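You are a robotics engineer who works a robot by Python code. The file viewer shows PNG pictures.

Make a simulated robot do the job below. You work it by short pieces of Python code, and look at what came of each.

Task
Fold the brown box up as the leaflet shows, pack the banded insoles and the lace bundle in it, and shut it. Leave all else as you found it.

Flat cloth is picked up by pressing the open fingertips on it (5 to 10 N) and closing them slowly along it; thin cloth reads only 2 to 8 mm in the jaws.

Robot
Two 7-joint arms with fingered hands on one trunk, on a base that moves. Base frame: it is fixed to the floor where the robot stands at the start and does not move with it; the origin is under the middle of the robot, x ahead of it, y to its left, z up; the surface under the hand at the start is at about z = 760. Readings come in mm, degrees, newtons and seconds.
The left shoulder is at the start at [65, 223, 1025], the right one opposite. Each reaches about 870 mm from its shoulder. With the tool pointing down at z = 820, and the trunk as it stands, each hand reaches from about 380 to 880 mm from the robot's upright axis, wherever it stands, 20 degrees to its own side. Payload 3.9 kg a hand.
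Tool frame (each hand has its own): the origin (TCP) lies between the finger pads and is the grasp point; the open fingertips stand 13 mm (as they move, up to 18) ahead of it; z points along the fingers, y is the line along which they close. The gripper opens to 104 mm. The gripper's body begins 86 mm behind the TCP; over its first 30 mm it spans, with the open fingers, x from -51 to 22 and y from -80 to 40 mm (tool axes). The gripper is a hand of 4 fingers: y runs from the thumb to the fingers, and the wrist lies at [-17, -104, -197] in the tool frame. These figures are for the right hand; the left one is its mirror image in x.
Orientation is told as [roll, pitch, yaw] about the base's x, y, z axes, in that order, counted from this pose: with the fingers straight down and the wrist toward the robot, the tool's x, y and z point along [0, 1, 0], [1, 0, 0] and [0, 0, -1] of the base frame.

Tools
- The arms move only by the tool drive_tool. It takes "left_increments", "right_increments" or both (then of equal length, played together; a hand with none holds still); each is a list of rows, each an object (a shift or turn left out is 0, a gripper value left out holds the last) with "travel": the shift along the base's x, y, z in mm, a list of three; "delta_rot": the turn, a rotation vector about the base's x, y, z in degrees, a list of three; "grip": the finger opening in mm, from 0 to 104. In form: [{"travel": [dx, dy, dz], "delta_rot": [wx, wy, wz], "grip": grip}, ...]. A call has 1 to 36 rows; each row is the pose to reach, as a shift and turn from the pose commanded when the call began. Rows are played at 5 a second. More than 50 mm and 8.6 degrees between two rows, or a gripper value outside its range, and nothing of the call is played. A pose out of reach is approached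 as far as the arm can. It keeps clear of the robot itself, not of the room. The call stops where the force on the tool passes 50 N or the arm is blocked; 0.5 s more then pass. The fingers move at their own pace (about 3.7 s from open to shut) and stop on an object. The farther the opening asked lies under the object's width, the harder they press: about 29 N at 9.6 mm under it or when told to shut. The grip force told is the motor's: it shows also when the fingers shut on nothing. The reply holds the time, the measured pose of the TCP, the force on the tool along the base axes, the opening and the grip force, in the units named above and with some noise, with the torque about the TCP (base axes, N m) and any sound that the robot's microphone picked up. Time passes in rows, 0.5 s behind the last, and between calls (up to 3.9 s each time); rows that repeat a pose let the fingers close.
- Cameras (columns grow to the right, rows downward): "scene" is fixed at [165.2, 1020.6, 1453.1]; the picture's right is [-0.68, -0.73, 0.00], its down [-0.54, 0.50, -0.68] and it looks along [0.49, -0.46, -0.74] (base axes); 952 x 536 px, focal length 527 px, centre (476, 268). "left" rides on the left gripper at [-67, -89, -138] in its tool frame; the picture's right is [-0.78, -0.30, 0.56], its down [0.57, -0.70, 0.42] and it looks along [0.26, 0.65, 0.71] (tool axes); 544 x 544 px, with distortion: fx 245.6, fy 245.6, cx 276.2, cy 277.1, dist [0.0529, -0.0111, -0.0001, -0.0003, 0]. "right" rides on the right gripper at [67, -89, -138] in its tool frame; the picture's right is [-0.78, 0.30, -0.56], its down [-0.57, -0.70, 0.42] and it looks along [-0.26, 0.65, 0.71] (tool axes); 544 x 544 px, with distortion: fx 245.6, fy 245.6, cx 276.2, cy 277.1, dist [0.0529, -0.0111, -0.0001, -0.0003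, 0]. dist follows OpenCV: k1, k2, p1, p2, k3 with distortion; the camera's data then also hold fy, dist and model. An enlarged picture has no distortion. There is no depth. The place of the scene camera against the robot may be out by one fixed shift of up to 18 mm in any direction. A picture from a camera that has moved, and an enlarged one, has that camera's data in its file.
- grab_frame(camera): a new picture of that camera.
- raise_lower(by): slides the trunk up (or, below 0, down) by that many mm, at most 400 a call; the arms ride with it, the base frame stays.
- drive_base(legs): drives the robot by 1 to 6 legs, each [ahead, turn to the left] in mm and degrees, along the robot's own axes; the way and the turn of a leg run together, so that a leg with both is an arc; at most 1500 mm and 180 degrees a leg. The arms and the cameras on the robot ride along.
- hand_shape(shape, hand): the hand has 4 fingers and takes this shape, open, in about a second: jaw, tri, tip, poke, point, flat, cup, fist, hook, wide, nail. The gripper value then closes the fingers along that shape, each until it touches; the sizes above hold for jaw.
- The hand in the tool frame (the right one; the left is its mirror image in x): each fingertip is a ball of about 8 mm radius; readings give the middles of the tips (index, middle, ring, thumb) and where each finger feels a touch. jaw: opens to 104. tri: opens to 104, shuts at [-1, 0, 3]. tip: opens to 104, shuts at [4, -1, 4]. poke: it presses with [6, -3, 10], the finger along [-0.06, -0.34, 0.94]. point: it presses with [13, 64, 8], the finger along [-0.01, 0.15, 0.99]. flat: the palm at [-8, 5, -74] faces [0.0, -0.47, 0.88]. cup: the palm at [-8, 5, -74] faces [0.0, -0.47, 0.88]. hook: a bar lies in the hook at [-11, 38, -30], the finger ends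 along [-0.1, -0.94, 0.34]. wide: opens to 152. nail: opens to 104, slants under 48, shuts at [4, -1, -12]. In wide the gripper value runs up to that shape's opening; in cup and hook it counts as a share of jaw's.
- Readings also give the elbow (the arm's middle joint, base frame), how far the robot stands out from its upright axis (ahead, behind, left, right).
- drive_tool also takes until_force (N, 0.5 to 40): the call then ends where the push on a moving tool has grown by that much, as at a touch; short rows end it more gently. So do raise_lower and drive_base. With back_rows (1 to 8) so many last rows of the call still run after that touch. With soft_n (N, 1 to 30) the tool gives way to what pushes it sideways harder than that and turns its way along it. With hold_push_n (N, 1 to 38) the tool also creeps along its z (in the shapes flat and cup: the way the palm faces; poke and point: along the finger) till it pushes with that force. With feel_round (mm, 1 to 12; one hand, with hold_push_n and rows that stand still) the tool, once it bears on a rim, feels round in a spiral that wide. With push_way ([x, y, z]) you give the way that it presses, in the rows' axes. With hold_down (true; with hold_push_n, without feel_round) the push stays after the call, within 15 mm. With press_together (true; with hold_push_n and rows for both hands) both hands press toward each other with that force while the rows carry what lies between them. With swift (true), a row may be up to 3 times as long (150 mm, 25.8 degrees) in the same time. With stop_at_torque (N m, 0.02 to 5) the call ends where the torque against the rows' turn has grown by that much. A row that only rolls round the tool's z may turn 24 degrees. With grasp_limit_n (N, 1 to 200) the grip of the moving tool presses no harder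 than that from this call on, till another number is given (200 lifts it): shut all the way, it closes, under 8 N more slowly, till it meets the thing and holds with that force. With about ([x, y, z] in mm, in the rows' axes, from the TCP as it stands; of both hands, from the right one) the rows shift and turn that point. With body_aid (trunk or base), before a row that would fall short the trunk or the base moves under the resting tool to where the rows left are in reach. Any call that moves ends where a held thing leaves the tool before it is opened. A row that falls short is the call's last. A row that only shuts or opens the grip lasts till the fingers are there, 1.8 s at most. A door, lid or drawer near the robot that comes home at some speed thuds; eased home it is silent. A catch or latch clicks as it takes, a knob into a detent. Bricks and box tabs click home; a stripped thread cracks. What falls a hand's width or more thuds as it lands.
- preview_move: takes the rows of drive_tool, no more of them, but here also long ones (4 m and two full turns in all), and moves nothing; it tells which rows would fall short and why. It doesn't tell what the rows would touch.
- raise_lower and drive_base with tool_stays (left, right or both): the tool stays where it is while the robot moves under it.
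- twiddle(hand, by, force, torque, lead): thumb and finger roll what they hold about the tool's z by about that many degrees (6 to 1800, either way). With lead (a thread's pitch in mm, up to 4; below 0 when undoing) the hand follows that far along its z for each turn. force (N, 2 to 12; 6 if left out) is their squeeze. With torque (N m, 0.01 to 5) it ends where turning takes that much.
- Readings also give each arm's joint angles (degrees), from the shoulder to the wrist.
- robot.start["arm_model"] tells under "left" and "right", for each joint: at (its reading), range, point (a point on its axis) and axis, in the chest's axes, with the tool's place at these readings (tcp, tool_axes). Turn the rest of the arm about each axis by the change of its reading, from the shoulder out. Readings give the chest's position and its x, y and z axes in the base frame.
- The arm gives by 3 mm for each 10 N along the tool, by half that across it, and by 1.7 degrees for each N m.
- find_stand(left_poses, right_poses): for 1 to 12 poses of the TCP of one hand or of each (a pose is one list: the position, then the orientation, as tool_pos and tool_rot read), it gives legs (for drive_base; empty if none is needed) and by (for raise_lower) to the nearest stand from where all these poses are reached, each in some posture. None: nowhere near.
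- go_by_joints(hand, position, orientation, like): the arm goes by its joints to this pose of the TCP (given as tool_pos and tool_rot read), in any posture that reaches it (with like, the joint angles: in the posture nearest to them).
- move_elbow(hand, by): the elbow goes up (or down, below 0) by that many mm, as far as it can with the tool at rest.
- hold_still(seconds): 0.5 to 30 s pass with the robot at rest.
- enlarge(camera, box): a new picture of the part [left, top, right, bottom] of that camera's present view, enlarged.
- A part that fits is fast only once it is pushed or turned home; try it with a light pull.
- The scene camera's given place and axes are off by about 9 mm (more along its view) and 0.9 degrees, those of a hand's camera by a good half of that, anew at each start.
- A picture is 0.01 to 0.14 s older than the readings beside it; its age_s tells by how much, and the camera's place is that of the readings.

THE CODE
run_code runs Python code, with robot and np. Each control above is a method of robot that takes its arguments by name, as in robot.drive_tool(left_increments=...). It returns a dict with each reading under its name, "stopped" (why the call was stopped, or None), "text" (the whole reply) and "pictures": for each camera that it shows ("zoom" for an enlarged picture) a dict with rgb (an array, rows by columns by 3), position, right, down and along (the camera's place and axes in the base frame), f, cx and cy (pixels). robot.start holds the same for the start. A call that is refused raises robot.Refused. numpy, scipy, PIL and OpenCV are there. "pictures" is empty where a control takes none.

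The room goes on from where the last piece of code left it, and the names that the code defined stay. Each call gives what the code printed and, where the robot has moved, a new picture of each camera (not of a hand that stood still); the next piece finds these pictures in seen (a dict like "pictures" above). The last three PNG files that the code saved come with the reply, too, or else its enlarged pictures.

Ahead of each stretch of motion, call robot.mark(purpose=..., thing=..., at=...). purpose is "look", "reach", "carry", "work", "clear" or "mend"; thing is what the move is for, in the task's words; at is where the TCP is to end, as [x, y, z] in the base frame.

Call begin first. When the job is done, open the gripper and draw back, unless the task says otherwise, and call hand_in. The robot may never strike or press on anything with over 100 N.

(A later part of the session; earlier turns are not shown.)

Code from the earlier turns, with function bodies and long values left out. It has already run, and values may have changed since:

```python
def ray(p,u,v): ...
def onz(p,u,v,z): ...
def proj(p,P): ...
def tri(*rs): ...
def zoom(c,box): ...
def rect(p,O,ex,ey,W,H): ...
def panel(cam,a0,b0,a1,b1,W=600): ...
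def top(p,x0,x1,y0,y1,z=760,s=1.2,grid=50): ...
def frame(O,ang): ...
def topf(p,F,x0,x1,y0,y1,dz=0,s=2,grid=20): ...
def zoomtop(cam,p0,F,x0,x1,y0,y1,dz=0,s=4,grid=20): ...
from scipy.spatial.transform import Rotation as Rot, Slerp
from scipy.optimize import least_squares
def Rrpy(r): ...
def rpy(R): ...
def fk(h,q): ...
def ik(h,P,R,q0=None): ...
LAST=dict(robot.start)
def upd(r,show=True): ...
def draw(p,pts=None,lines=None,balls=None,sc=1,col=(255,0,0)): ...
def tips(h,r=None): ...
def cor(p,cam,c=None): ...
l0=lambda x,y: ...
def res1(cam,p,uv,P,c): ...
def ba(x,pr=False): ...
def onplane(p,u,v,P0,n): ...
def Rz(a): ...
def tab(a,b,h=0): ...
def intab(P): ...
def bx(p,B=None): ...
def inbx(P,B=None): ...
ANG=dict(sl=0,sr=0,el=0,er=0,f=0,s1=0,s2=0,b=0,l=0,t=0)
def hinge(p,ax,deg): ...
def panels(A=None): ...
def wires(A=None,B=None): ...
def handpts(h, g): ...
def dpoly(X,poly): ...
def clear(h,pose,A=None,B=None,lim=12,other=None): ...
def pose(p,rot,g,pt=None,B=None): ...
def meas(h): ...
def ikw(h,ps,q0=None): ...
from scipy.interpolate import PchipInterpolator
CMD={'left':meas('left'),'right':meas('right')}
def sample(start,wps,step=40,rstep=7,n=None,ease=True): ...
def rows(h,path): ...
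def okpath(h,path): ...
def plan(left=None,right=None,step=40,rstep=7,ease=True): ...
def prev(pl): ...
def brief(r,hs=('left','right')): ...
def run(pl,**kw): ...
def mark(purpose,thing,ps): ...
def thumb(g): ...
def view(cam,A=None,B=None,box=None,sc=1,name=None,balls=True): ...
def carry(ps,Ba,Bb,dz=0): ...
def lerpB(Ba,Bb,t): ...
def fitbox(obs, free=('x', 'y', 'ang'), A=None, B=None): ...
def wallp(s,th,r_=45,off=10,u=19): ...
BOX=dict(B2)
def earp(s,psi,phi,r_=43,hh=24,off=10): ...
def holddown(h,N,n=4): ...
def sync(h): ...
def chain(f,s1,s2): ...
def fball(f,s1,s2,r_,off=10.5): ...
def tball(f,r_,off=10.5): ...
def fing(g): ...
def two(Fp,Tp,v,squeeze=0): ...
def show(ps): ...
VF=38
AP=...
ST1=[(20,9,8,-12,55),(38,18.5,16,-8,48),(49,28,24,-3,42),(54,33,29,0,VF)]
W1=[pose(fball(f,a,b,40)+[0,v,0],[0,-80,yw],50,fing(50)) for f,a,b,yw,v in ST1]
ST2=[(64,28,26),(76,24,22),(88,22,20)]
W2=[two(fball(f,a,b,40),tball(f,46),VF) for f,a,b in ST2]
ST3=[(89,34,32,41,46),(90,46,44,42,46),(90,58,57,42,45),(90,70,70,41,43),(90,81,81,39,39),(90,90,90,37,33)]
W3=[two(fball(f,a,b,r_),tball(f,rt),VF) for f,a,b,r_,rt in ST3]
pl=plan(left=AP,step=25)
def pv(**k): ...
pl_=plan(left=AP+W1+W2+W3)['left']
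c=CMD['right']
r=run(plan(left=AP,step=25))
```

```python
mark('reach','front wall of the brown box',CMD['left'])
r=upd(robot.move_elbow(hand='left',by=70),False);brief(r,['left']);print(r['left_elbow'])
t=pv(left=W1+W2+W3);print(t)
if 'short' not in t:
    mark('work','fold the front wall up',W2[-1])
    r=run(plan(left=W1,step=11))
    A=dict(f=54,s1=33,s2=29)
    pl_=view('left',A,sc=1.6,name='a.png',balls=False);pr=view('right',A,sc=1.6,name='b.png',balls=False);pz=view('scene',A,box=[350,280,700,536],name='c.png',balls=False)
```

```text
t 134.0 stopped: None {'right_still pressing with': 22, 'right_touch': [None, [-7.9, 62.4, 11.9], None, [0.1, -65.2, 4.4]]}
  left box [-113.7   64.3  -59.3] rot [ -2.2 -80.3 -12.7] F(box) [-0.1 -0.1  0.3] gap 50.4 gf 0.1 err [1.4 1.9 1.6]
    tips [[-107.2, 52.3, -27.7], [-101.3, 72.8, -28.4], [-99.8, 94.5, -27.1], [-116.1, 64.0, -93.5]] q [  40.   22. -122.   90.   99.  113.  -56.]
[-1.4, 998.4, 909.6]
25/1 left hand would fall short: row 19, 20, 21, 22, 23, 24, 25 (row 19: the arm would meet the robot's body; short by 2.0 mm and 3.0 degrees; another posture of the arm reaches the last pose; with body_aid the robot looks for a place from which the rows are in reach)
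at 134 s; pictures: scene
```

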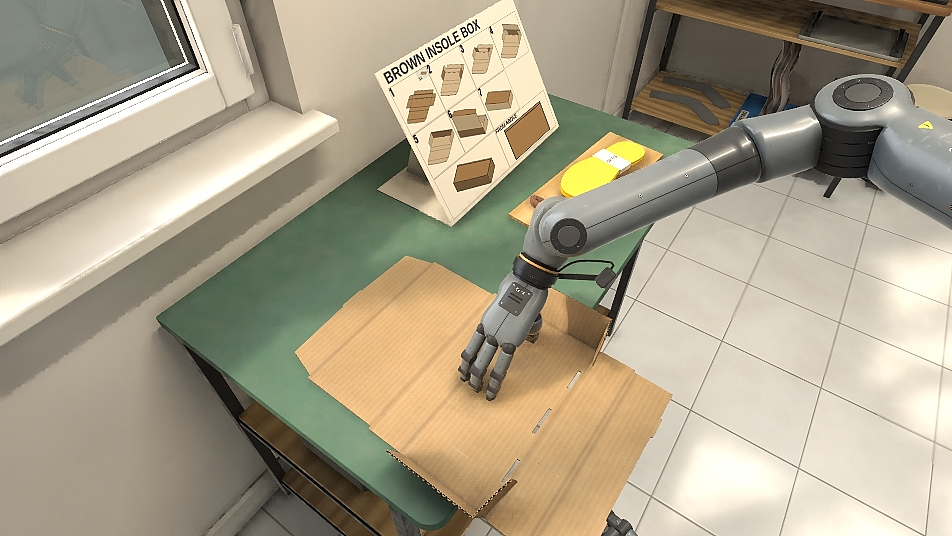

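```python
def swivel(h,pts):
    S=pts[1];E=pts[3];Wr=pts[5];a=(Wr-S)/np.linalg.norm(Wr-S);d=np.array([0,0,-1.]);d-=a*(d@a);d/=np.linalg.norm(d);o=np.cross(a,d)*(1 if h=='left' else -1)
    return np.degrees(np.arctan2((E-S)@o,(E-S)@d))
def iksw(h,ps,sw,q0):
    C=np.array(LAST['chest axes']).T;P=C.T@(ps[0]-LAST['chest position']);R=C.T@ps[1]
    def f(q):
        p,r,pts=fk(h,q);return np.r_[p-P,300*Rot.from_matrix(r@R.T).as_rotvec(),2*(swivel(h,pts)-sw),1e-3*(q-q0)]
    o=least_squares(f,np.array(q0,float));return o.x,np.linalg.norm(o.fun[:6])
print(swivel('left',fk('left',[-22,10,-49,82,20,64,-28])[2]),swivel('left',fk('left',LAST['left_joint angles'])[2]),swivel('left',fk('left',[49,34,-64,94,34,-55,41])[2]))
for sw in (30,60):
    q=np.array([-22,10,-49,82,20,64,-28.])
    for w in W1+W2+W3:
        q,e=iksw('left',w,sw,q);print(sw,round(show(w)[1][1]),q.round(0),round(e,1))
```

```text
-16.128704112969707 83.63814023632719 63.968457874457854
30 -80 [  5.  35. -81. 107.  67.  77. -63.] 0.0
30 -80 [  7.  33. -77. 112.  72.  74. -71.] 0.0
30 -80 [  9.  29. -75. 111.  76.  75. -76.] 0.0
30 -80 [ 11.  26. -74. 108.  78.  77. -79.] 0.0
30 -78 [ 11.  26. -72. 110.  82.  74. -81.] 0.0
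30 -71 [ 11.  27. -68. 115.  92.  70. -87.] 0.0
30 -62 [ 11.  27. -62. 120. 107.  66. -97.] 0.0
30 -44 [  13.   25.  -52.  124.  136.   67. -116.] 0.0
30 -26 [  17.   20.  -42.  121.  161.   75. -131.] 0.0
30 -8 [  23.   16.  -35.  113.  178.   86. -139.] 0.0
30 8 [  29.   12.  -30.  102.  189.   96. -144.] 0.0
30 19 [  34.   10.  -27.   93.  196.  101. -146.] 0.0
30 23 [  35.    9.  -27.   91.  198.  103. -146.] 0.0
60 -80 [  31.   35. -105.  108.   86.   99.  -68.] 0.0
60 -80 [  33.   35. -100.  113.   90.   98.  -74.] 0.0
60 -80 [ 34.  31. -96. 111.  95.  98. -78.] 0.0
60 -80 [ 35.  29. -94. 108.  97.  99. -79.] 0.0
60 -78 [ 35.  30. -91. 111. 100.  97. -81.] 0.0
60 -71 [ 36.  32. -87. 115. 108.  93. -83.] 0.0
60 -62 [ 37.  34. -81. 120. 121.  89. -88.] 0.0
60 -44 [ 38.  36. -70. 124. 147.  85. -97.] 0.0
60 -26 [  40.   35.  -59.  120.  174.   83. -107.] 0.0
60 -8 [  44.   32.  -52.  111.  195.   85. -116.] 0.0
60 8 [  48.   29.  -49.   99.  212.   88. -123.] 0.0
60 19 [  50.   27.  -48.   90.  221.   90. -127.] 0.0
60 23 [  51.   26.  -48.   87.  224.   91. -129.] 0.0
at 134 s; pictures: none, as the robot has not moved
```

```python
def fkw(h,q,g):
    C=np.array(LAST['chest axes']).T;p,R,_=fk(h,q);U,_,V=np.linalg.svd(C@R);return (C@p+LAST['chest position'],U@V,g)
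qa=np.array(LAST['left_joint angles'],float);cands={}
for swm,swe in ((60,40),(40,20),(20,10),(70,60),(0,0),(30,30),(50,50)):
    qm,_=iksw('left',AP[-2],swm,qa);qe,_=iksw('left',AP[-2],swe,qa)
    qe=qe+[0,0,0,0,-180,0,180];qe[5]*=-1;qm=qm+[0,0,0,0,-90,0,90];qm[5]=0
    Q=PchipInterpolator([0,1,2],[qa,qm,qe])(np.linspace(0,2,9)[1:])
    LP=[fkw('left',q,50) for q in Q]+[AP[-1]];cands[(swm,swe)]=LP
    print(swm,swe,[inbx(x[0]).round(0).tolist() for x in LP[::2]],[clear('left',x) for x in LP if clear('left',x)])
    print('   ',pv(left=LP+W1+W2+W3))
```

```text
60 40 [[-201.0, -63.0, -53.0], [-387.0, -101.0, -149.0], [-311.0, -41.0, -230.0], [-185.0, -9.0, -88.0], [-115.0, 62.0, -61.0]] []
    71/2 left hand would fall short: row 33, 34, 35, 36 (row 33: the arm would meet the robot's body; short by 2.0 mm and 3.0 degrees; another posture of the arm reaches the last pose; with body_aid the robot looks for a place from which the rows are in reach)
40 20 [[-196.0, -61.0, -43.0], [-348.0, -108.0, -138.0], [-268.0, -41.0, -210.0], [-175.0, 5.0, -79.0], [-115.0, 62.0, -61.0]] []
    68/2 left hand would fall short: row 31, 32, 33, 34 (row 31: the arm would meet the robot's body; short by 2.0 mm and 3.0 degrees; another posture of the arm reaches the last pose; with body_aid the robot looks for a place from which the rows are in reach)
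20 10 [[-193.0, -69.0, -20.0], [-303.0, -118.0, -122.0], [-234.0, -24.0, -201.0], [-170.0, 14.0, -73.0], [-115.0, 62.0, -61.0]] []
    66/2 left hand would fall short: row 30, 31, 32, 33 (row 30: the arm would meet the robot's body; short by 2.0 mm and 4.0 degrees; another posture of the arm reaches the last pose; with body_aid the robot looks for a place from which the rows are in reach)
70 60 [[-203.0, -66.0, -53.0], [-404.0, -99.0, -151.0], [-330.0, -30.0, -246.0], [-189.0, -11.0, -96.0], [-115.0, 62.0, -61.0]] []
    74/3 every row is in reach
0 0 [[-192.0, -85.0, 12.0], [-258.0, -114.0, -119.0], [-208.0, -20.0, -192.0], [-169.0, -1.0, -62.0], [-115.0, 62.0, -61.0]] []
    64/2 left hand would fall short: row 29, 30, 31, 32 (row 29: the arm would meet the robot's body; short by 2.0 mm and 3.0 degrees; another posture of the arm reaches the last pose; with body_aid the robot looks for a place from which the rows are in reach)
30 30 [[-192.0, -64.0, -24.0], [-318.0, -114.0, -124.0], [-255.0, -38.0, -206.0], [-176.0, -1.0, -69.0], [-115.0, 62.0, -61.0]] []
    67/2 left hand would fall short: row 31, 32, 33, 34 (row 31: the arm would meet the robot's body; short by 2.0 mm and 4.0 degrees; another posture of the arm reaches the last pose; with body_aid the robot looks for a place from which the rows are in reach)
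50 50 [[-195.0, -59.0, -40.0], [-361.0, -109.0, -134.0], [-292.0, -39.0, -224.0], [-182.0, -6.0, -81.0], [-115.0, 62.0, -61.0]] []
    70/2 left hand would fall short: row 32, 33, 34, 35 (row 32: the arm would meet the robot's body; short by 2.0 mm and 3.0 degrees; another posture of the arm reaches the last pose; with body_aid the robot looks for a place from which the rows are in reach)
at 137 s; pictures: scene
```

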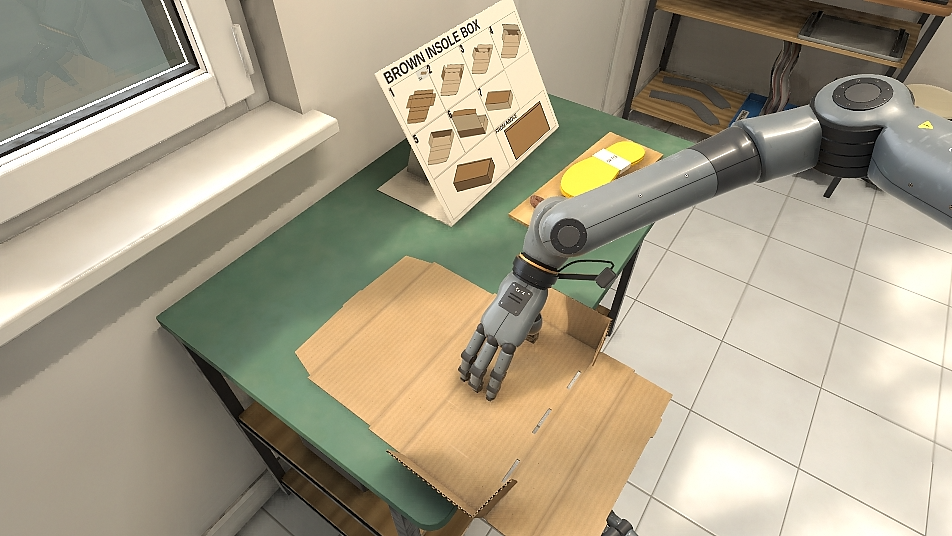

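```python
def lean(ps,roll,yaw=0):
    Rb=Rz(BOX['ang']);Q=Rb@Rot.from_euler('xz',[roll,yaw],degrees=True).as_matrix()@Rb.T;return (ps[0],Q@ps[1],ps[2])
ST3=[(89,34,32,41,46),(90,46,44,42,46),(90,58,57,41,44),(90,70,70,39,41),(90,81,81,36,36),(90,90,90,33,32)]
W3=[two(fball(f,a,b,r_),tball(f,rt),VF) for f,a,b,r_,rt in ST3];print([show(w) for w in W3])
for ro,yw in ((0,0),(10,0),(15,0),(20,0),(25,0),(15,8),(-15,0)):
    w3=[lean(w,ro*k,yw*k) for w,k in zip(W3,(0,.2,.5,.8,1,1))]
    print(ro,yw,pv(left=W1+W2+w3)[:150],iksw('left',w3[-1],0,[35,9,-27,91,190,100,-146])[0])
```

```text
[(array([ 9.6, 38. , 72.2]), array([ -0., -44.,   0.]), np.float64(48.2)), (array([16.6, 38. , 64.3]), array([ -0. , -25.7,   0. ]), np.float64(47.0)), (array([17.7, 38. , 53.9]), array([ -0., -10.,   0.]), np.float64(42.0)), (array([14.6, 38. , 44.2]), array([0. , 3.9, 0. ]), np.float64(33.3)), (array([ 9.2, 38. , 37.1]), array([-0. , 11.1,  0. ]), np.float64(22.3)), (array([ 4. , 38. , 33.6]), array([ 0. , 13.3, -0. ]), np.float64(11.8))]
0 0 24/1 left hand would fall short: row 19, 20, 21, 22, 23, 24 (row 19: the arm would meet the robot's body; short by 4.0 mm and 5.0 degrees; another pos [  16.9   -9.9  -15.9  103.3  168.6   98.5 -165.5]
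10 0 24/1 every row is in reach [  19.2  -12.5  -19.4  100.6  157.4  101.9 -167.1]
15 0 24/1 every row is in reach [  20.3  -13.8  -21.1   98.7  152.   103.3 -168. ]
20 0 24/1 every row is in reach [  21.4  -15.2  -22.6   96.5  146.7  104.5 -168.9]
25 0 25/1 every row is in reach [  22.5  -16.5  -24.1   94.   141.6  105.6 -169.8]
15 8 24/1 every row is in reach [  21.8  -14.7  -20.8   96.8  149.2  106.1 -161. ]
-15 0 24/1 left hand would fall short: row 17, 18, 19, 20, 21, 22, 23, 24 (row 17: the arm would meet the robot's body; short by 3.0 mm and 4.0 degrees; ano [  13.1   -6.4  -10.6  104.6  185.5   91.8 -164.2]
at 138 s; pictures: scene
```

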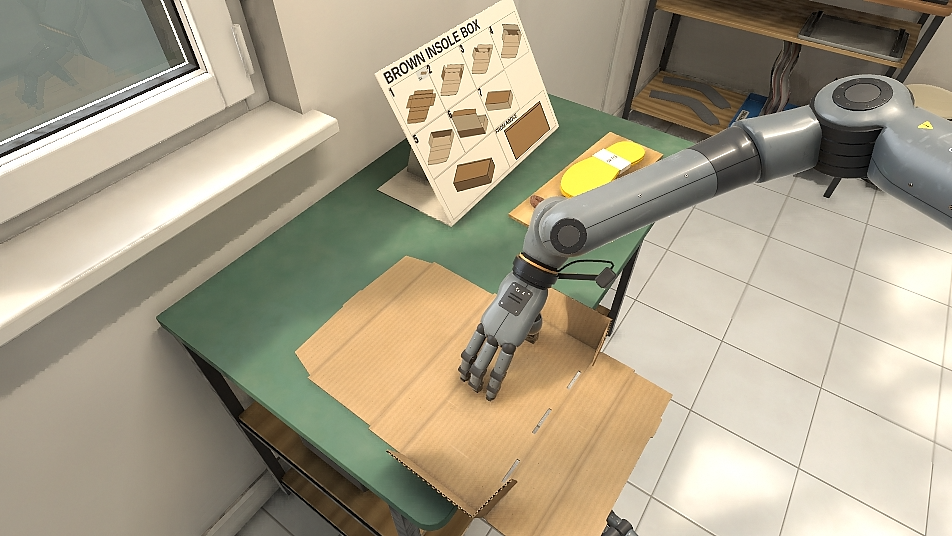

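```python
sync('left')
mark('work','fold the front wall up',W2[-1])
r=run(plan(left=W1,step=11))
A=dict(f=54,s1=33,s2=29)
pl_=view('left',A,sc=1.6,name='a.png',balls=False);pr=view('right',A,sc=1.6,name='b.png',balls=False);pz=view('scene',A,box=[350,280,700,536],name='c.png',balls=False)
```

```text
t 141.7 stopped: None {'left_touch': [[-13.8, 35.6, 12.7], [7.0, 32.9, 12.9], None, None], 'right_still pressing with': 22, 'right_touch': [None, [-8.2, 62.2, 12.6], None, [0.0, -64.9, 5.4]], "left joints allow a turn about the tool's z of": [110.0, -190.0]}
  left box [-38.5  36.3  63.4] rot [ -3.7 -80.4   3.8] F(box) [-2.9  0.9  1.1] gap 50.7 gf 0.0 err [-2.5 -1.7 -0.6]
    tips [[-29.2, 26.5, 95.1], [-29.0, 47.7, 96.1], [-33.0, 69.2, 95.5], [-40.7, 35.2, 29.2]] q [ 32.  28. -91. 108.  94.  97. -79.]
  right box [ 97.8 -44.9  11.8] rot [-0.9 -3.3 87.2] F(box) [-0.2 -2.  19.7] gap 96.8 gf 0.0 err [ 1.1 -0.7  1.6]
    tips [[89.0, 14.8, 12.7], [112.2, 13.9, 11.7], [136.0, 12.7, 16.7], [94.5, -110.3, 12.0]] q [ 72.  57. -87.  88. 126. -41. -61.]
at 143 s; pictures: scene, left, a.png, b.png, c.png
```

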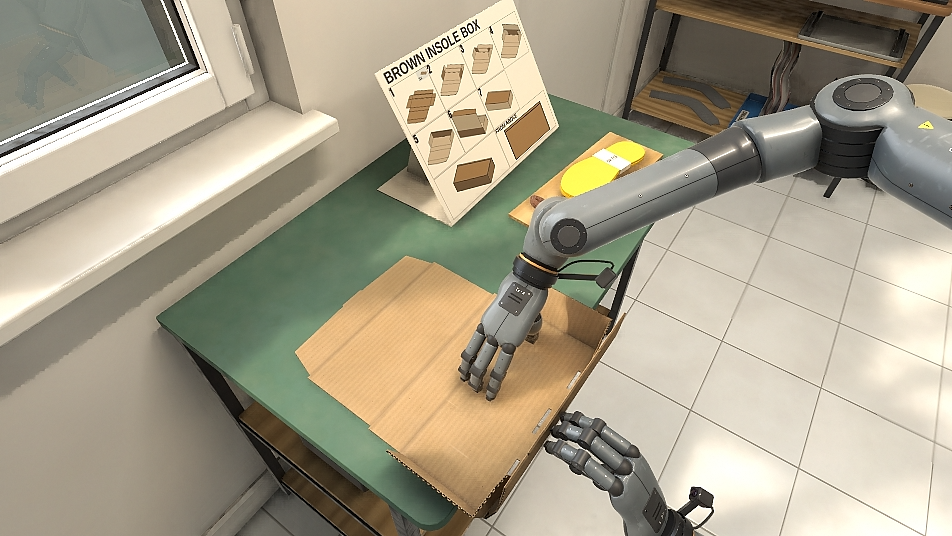

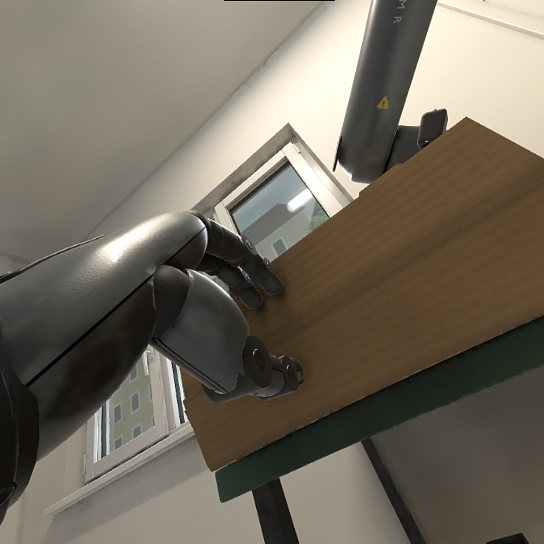

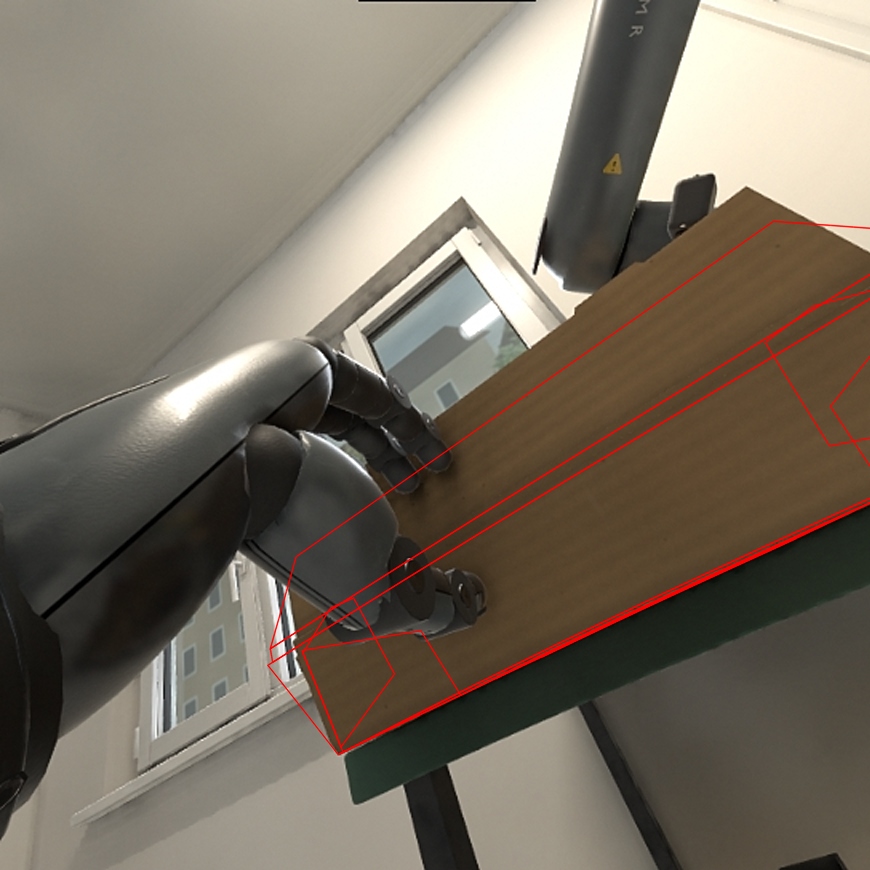

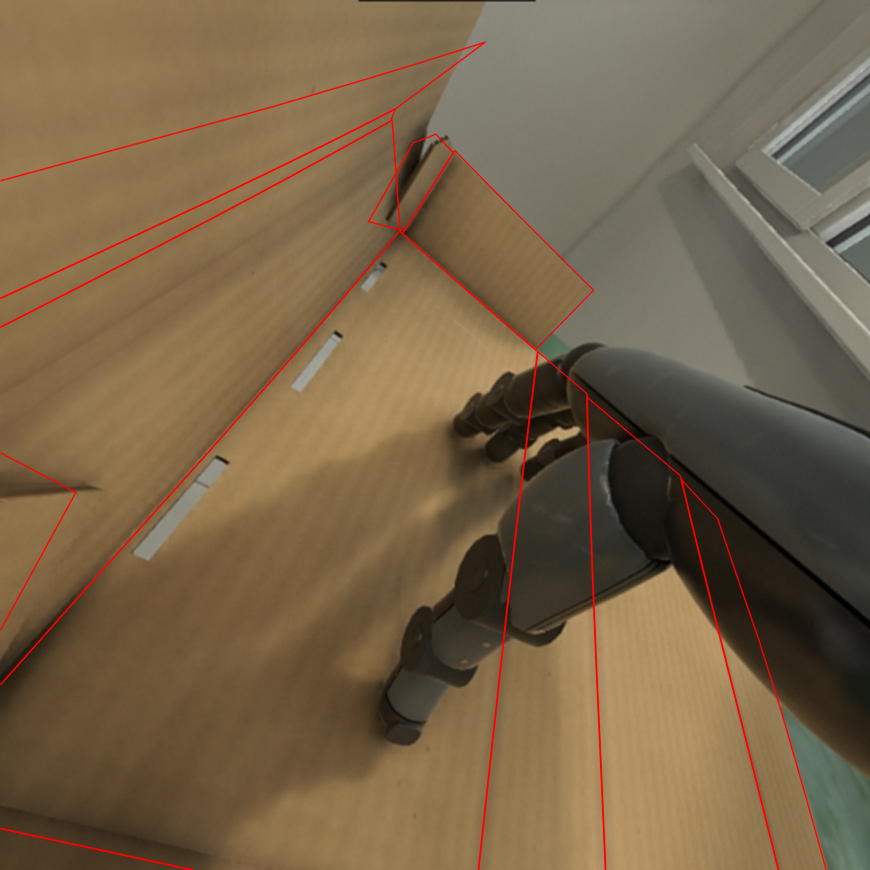

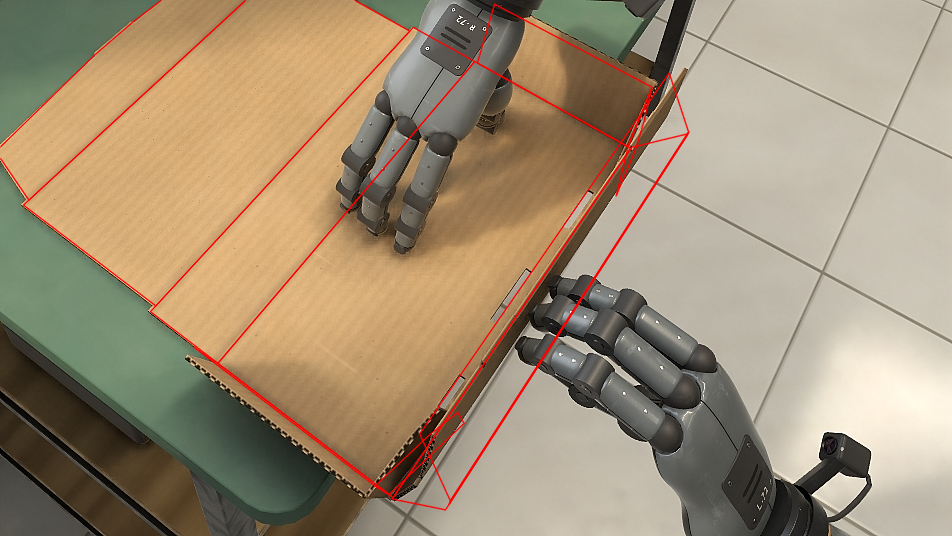

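```python
A2,_=fitbox([(pl_,(467,117),'inner',2),(pz,(686,69),'inner',2)],free=('f','s1'),A=dict(f=75,s1=4,s2=4))
print(A2)
z=zoom('scene',[430,430,580,536]);z=zoom('right',[200,50,330,180])
```

```text
fit {'f': np.float64(-3.8), 's1': np.float64(10.4)} res [ 1.5 -0.2  0.4 -1.6]
{'sl': 74, 'sr': 74, 'el': 75, 'er': 75, 'f': np.float64(71.24791262539186), 's1': np.float64(14.367053614762973), 's2': 4, 'b': 0, 'l': 0, 't': 0}
at 145 s; pictures: 167_zoom.png, 168_zoom.png
```

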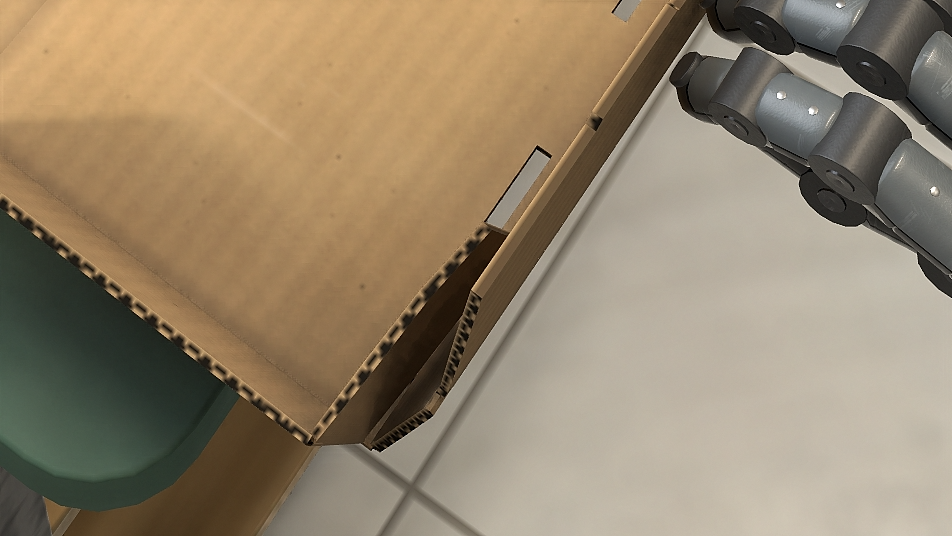

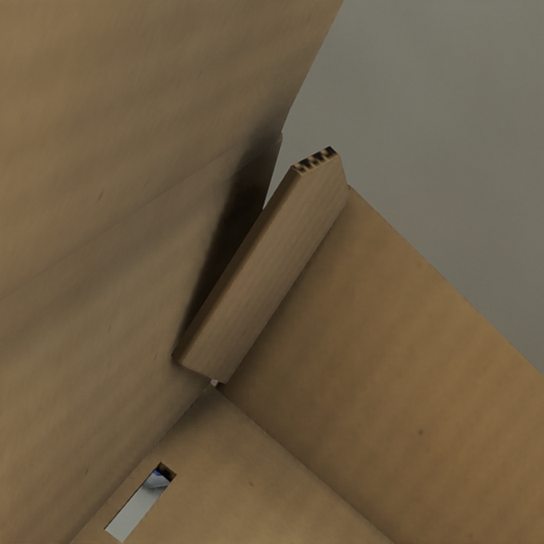

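```python
r=run(plan(left=W2,step=8))
A=dict(f=88,s1=22,s2=20,el=88,er=88)
pl_=view('left',A,sc=1.6,name='a.png',balls=False);pr=view('right',A,sc=1.6,name='b.png',balls=False);pz=view('scene',A,box=[350,280,700,536],name='c.png',balls=False)
```

```text
t 149.1 stopped: None {'left_touch': [[-14.5, 31.8, 14.0], [10.9, 29.4, 12.9], None, None], 'right_still pressing with': 22, 'right_touch': [None, [-8.6, 63.4, 12.0], None, [-0.4, -64.7, 3.8]], "left joints allow a turn about the tool's z of": [80.0, -100.0]}
  left box [-3.1 36.  76.5] rot [ -0.9 -62.2   1. ] F(box) [-3.3  0.4  1.6] gap 47.0 gf 0.1 err [-3.  -2.  -0.4]
    tips [[14.7, 26.1, 102.0], [15.3, 47.5, 103.3], [12.0, 67.4, 104.8], [-15.9, 36.6, 46.7]] q [ 34.  33. -80. 120. 119.  87. -89.]
  right box [ 97.7 -44.8  11.6] rot [-0.9 -3.3 87.2] F(box) [-0.5 -2.6 21.9] gap 96.8 gf 0.0 err [ 1.  -0.6  1.4]
    tips [[89.0, 14.9, 12.5], [112.2, 14.0, 11.5], [136.0, 12.8, 16.5], [94.4, -110.2, 11.8]] q [ 72.  57. -87.  87. 126. -41. -61.]
at 150 s; pictures: scene, left, a.png, b.png, c.png
```

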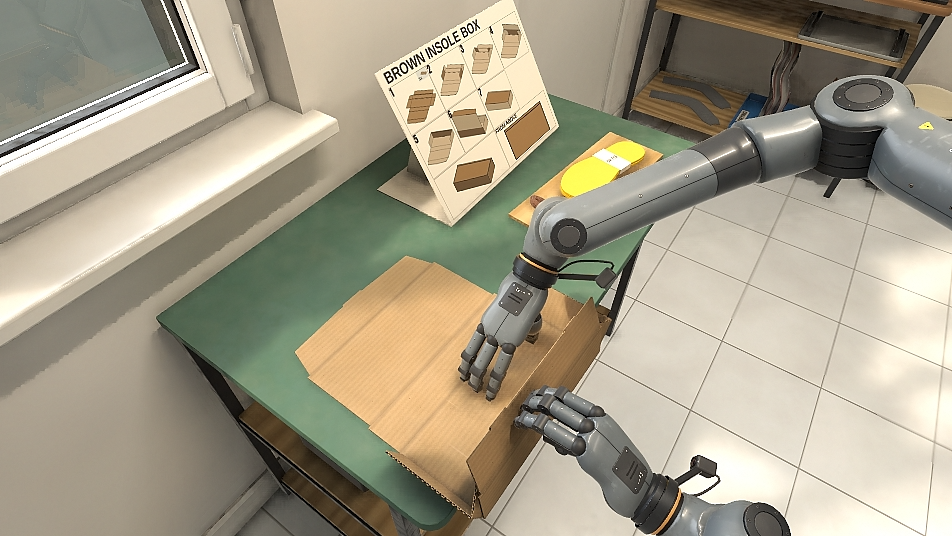

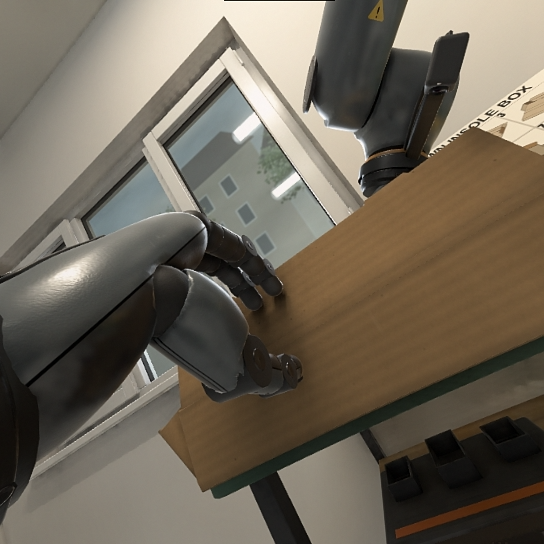

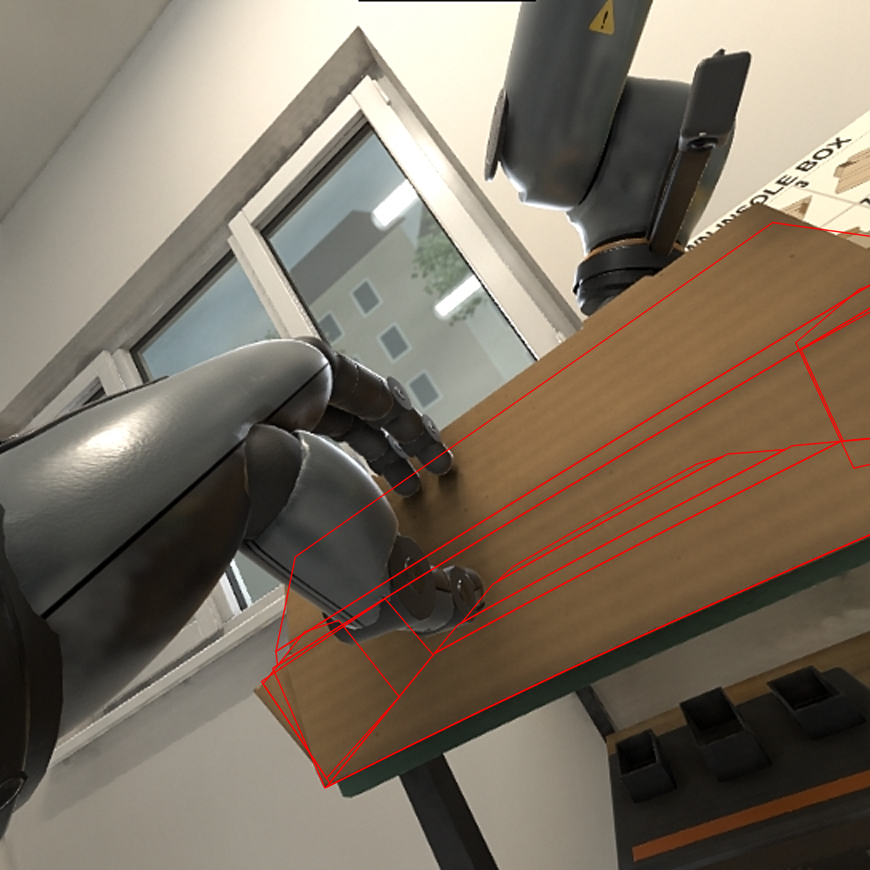

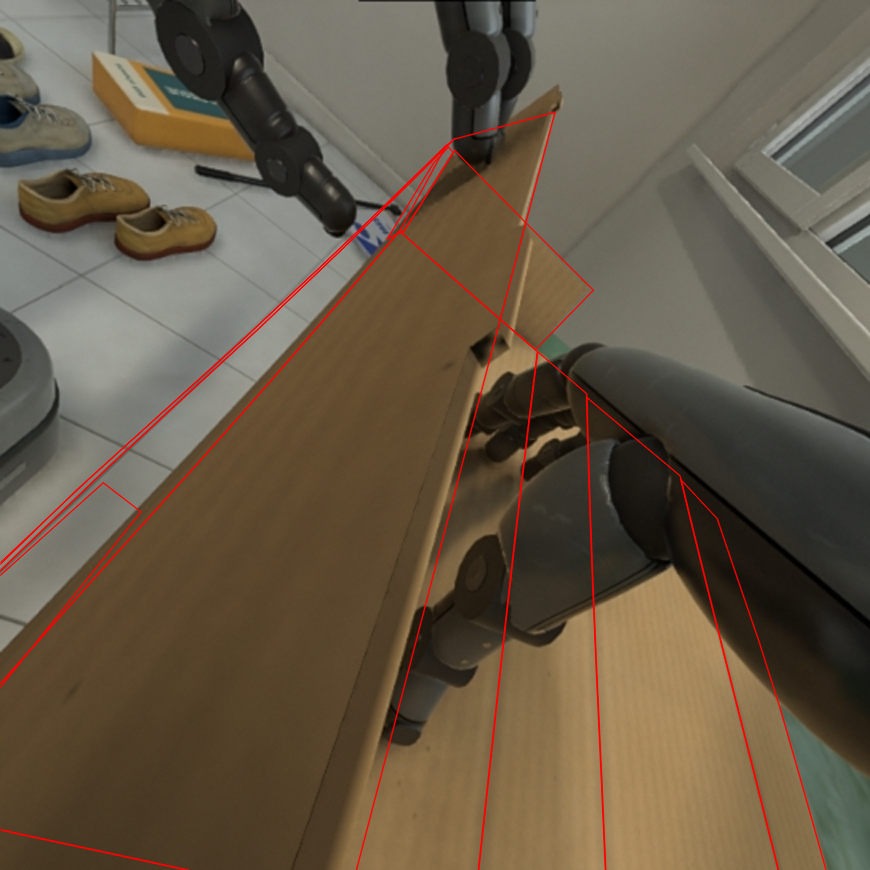

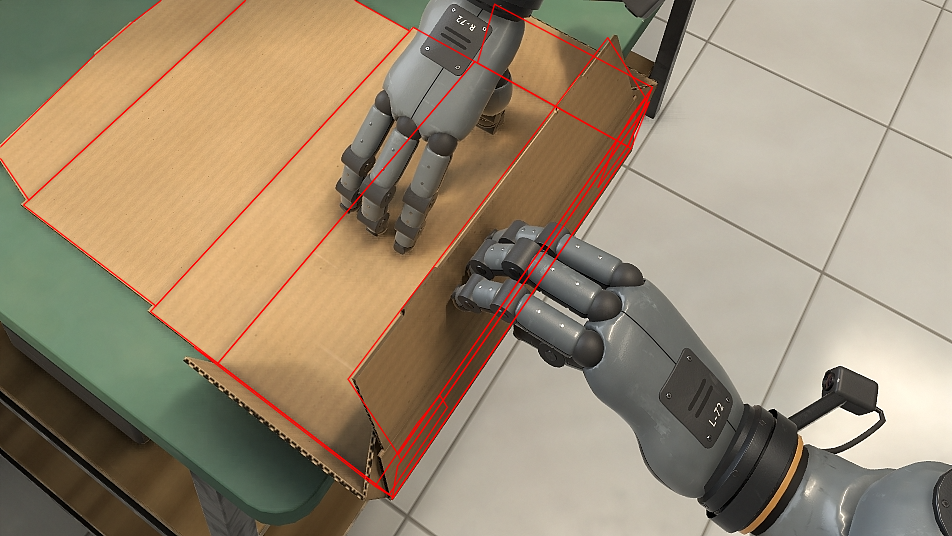

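```python
A2,_=fitbox([(pl_,(472,128),'inner',2),(pz,(612,37),'inner',2),(pz,(353,376),'inner',1)],free=('f','s1'),A=dict(f=95,s1=12,s2=12));print(A2)
A2.update(el=112,er=112,sl=69,sr=69)
za=view('scene',A2,box=[420,440,560,530],name='a.png',balls=False);zb=view('scene',A2,box=[520,280,660,360],name='b.png',balls=False)
```

```text
fit {'f': np.float64(3.1), 's1': np.float64(-7.2)} res [ 3.1  0.   0.7 -3.3 -0.5  0.1]
{'sl': 74, 'sr': 74, 'el': 75, 'er': 75, 'f': np.float64(98.11398674763504), 's1': np.float64(4.774972725137739), 's2': 12, 'b': 0, 'l': 0, 't': 0}
at 153 s; pictures: a.png, b.png
```

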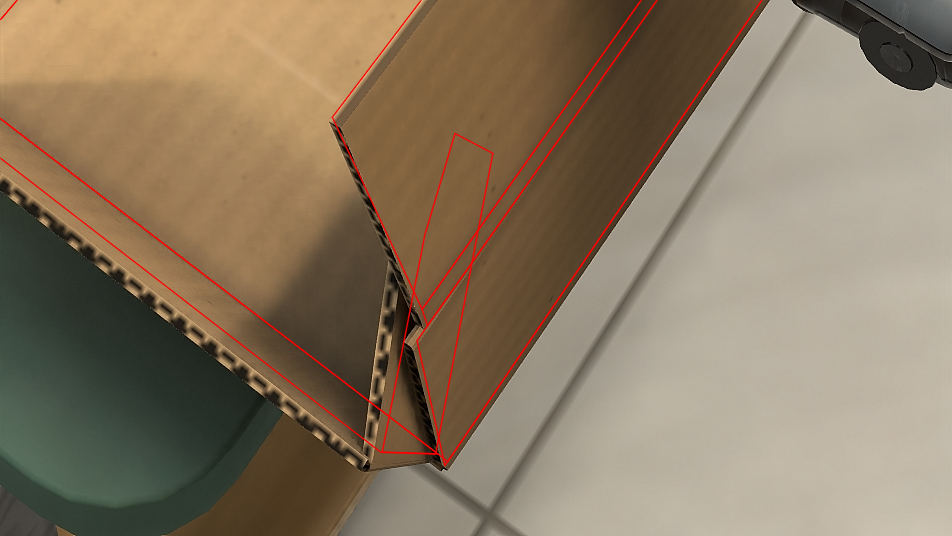

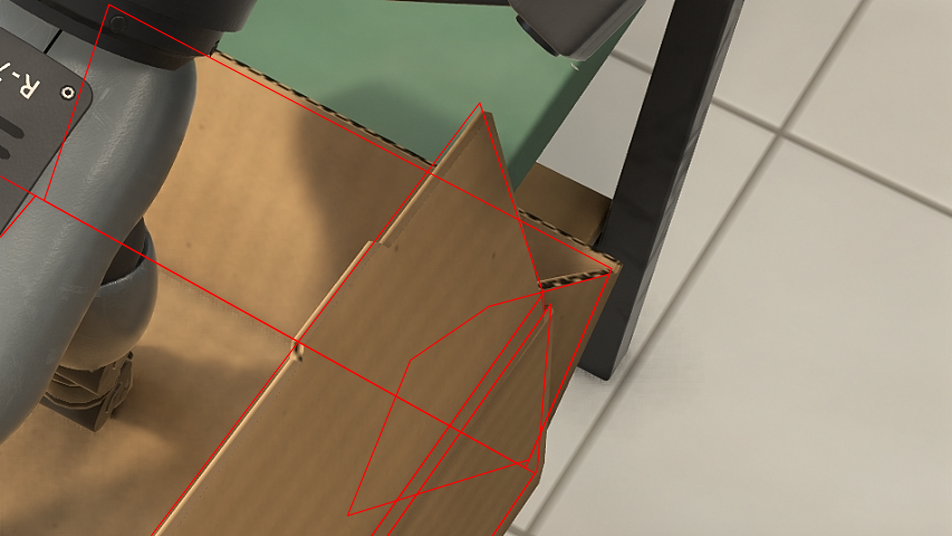

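```python
def fpose(f,beta,r_,pitch,g,v=VF,off=9.5): return pose(fball(f,beta/2,beta/2,r_,off)+[0,v,0],[0,pitch,0],g,fing(g))
X1=[fpose(94,19,40,-68,76),fpose(93,19,46,-76,104)]
X2=[fpose(92,32,44.5,-73,104),fpose(91,45,42.5,-68,104)]
for w in X1+X2: print(show(w),inbx(w[0]+w[1]@fing(w[2])),inbx(w[0]+w[1]@thumb(w[2])),clear('left',w,dict(f=92,s1=25,s2=25),lim=20))
print(pv(left=X1+X2))
mark('work','roll the inner wall over the ears',W3[-1])
r=run(plan(left=X1,step=8))
pr=view('right',dict(f=93,s1=10,s2=9),sc=1.6,name='a.png',balls=False)
r=run(plan(left=X2,step=5))
A=dict(f=91,s1=23,s2=22,el=100,er=100,sl=68,sr=68)
pl_=view('left',A);pr=view('right',A,sc=1.6,name='b.png',balls=False);za=view('scene',A,box=[400,400,620,530],name='c.png',balls=False)
```

```text
(array([-8.2, 38. , 65.4]), array([  0., -68.,   0.]), 76) [ 12.5  38.  106.7] [-23.3  38.   21.4] ['front-thumb 14', 'inner-index 18']
(array([-5.2, 38. , 55.2]), array([  0., -76.,   0.]), 104) [ 12.9  38.  112.5] [-18.9  38.   -3.8] ['bottom-thumb 11', 'front-thumb 11']
(array([-0. , 38. , 52.1]), array([  0., -73.,  -0.]), 104) [ 21.1  38.  108.4] [-16.8  38.   -6.1] ['bottom-thumb 10', 'front-thumb 10', 'inner-middle 16']
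(array([ 1.7, 38. , 48.1]), array([  0., -68.,   0.]), 104) [ 27.6  38.  102.3] [-20.1  38.   -8.4] ['bottom-thumb 14', 'front-thumb 14', 'inner-middle 8']
14/1 every row is in reach
t 157.7 stopped: None {'left_touch': [None, [9.4, 67.8, 11.5], None, None], 'right_still pressing with': 22, 'right_touch': [None, [-8.6, 63.2, 12.0], None, [-0.6, -65.0, 5.1]], "left joints allow a turn about the tool's z of": [100.0, -170.0]}
  left box [-8.  35.5 54.9] rot [ -2.3 -76.4   2.6] F(box) [-1.5  0.2  0.9] gap 103.3 gf 0.1 err [-2.8 -2.5 -0.3]
    tips [[8.2, 24.1, 111.5], [10.3, 46.8, 115.6], [5.0, 70.8, 112.8], [-20.8, 34.7, -3.9]] q [ 32.  28. -87. 106. 100.  92. -78.]
  right box [ 97.8 -44.8  11.7] rot [-0.9 -3.3 87.2] F(box) [-2.2 -3.5 21.9] gap 97.0 gf 0.1 err [ 1.1 -0.6  1.5]
    tips [[89.1, 14.9, 12.6], [112.3, 14.0, 11.6], [136.0, 12.8, 16.6], [94.9, -110.0, 10.1]] q [ 72.  57. -87.  88. 126. -41. -61.]
t 159.7 stopped: None {'left_touch': [None, [10.2, 63.4, 12.1], None, None], 'right_still pressing with': 22, 'right_touch': [None, [-8.3, 62.5, 12.5], None, [0.4, -65.3, 5.4]], "left joints allow a turn about the tool's z of": [90.0, -120.0]}
  left box [-0.3 34.4 47.8] rot [ -0.9 -68.6   1. ] F(box) [-2.7 -0.5  3.3] gap 103.3 gf 0.1 err [-2.  -3.6 -0.3]
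    tips [[23.4, 22.8, 101.6], [25.3, 46.1, 102.9], [20.7, 69.5, 103.5], [-20.9, 33.9, -8.8]] q [ 33.  30. -84. 110. 109.  88. -81.]
  right box [ 97.7 -44.7  11.7] rot [-1.  -3.3 87.2] F(box) [-0.2 -1.4 22.3] gap 97.0 gf 0.0 err [ 1.  -0.5  1.5]
    tips [[89.0, 15.0, 12.6], [112.2, 14.1, 11.6], [136.0, 12.9, 16.6], [94.9, -109.9, 10.1]] q [ 72.  57. -87.  87. 126. -41. -61.]
at 160 s; pictures: scene, left, a.png, b.png, c.png
```

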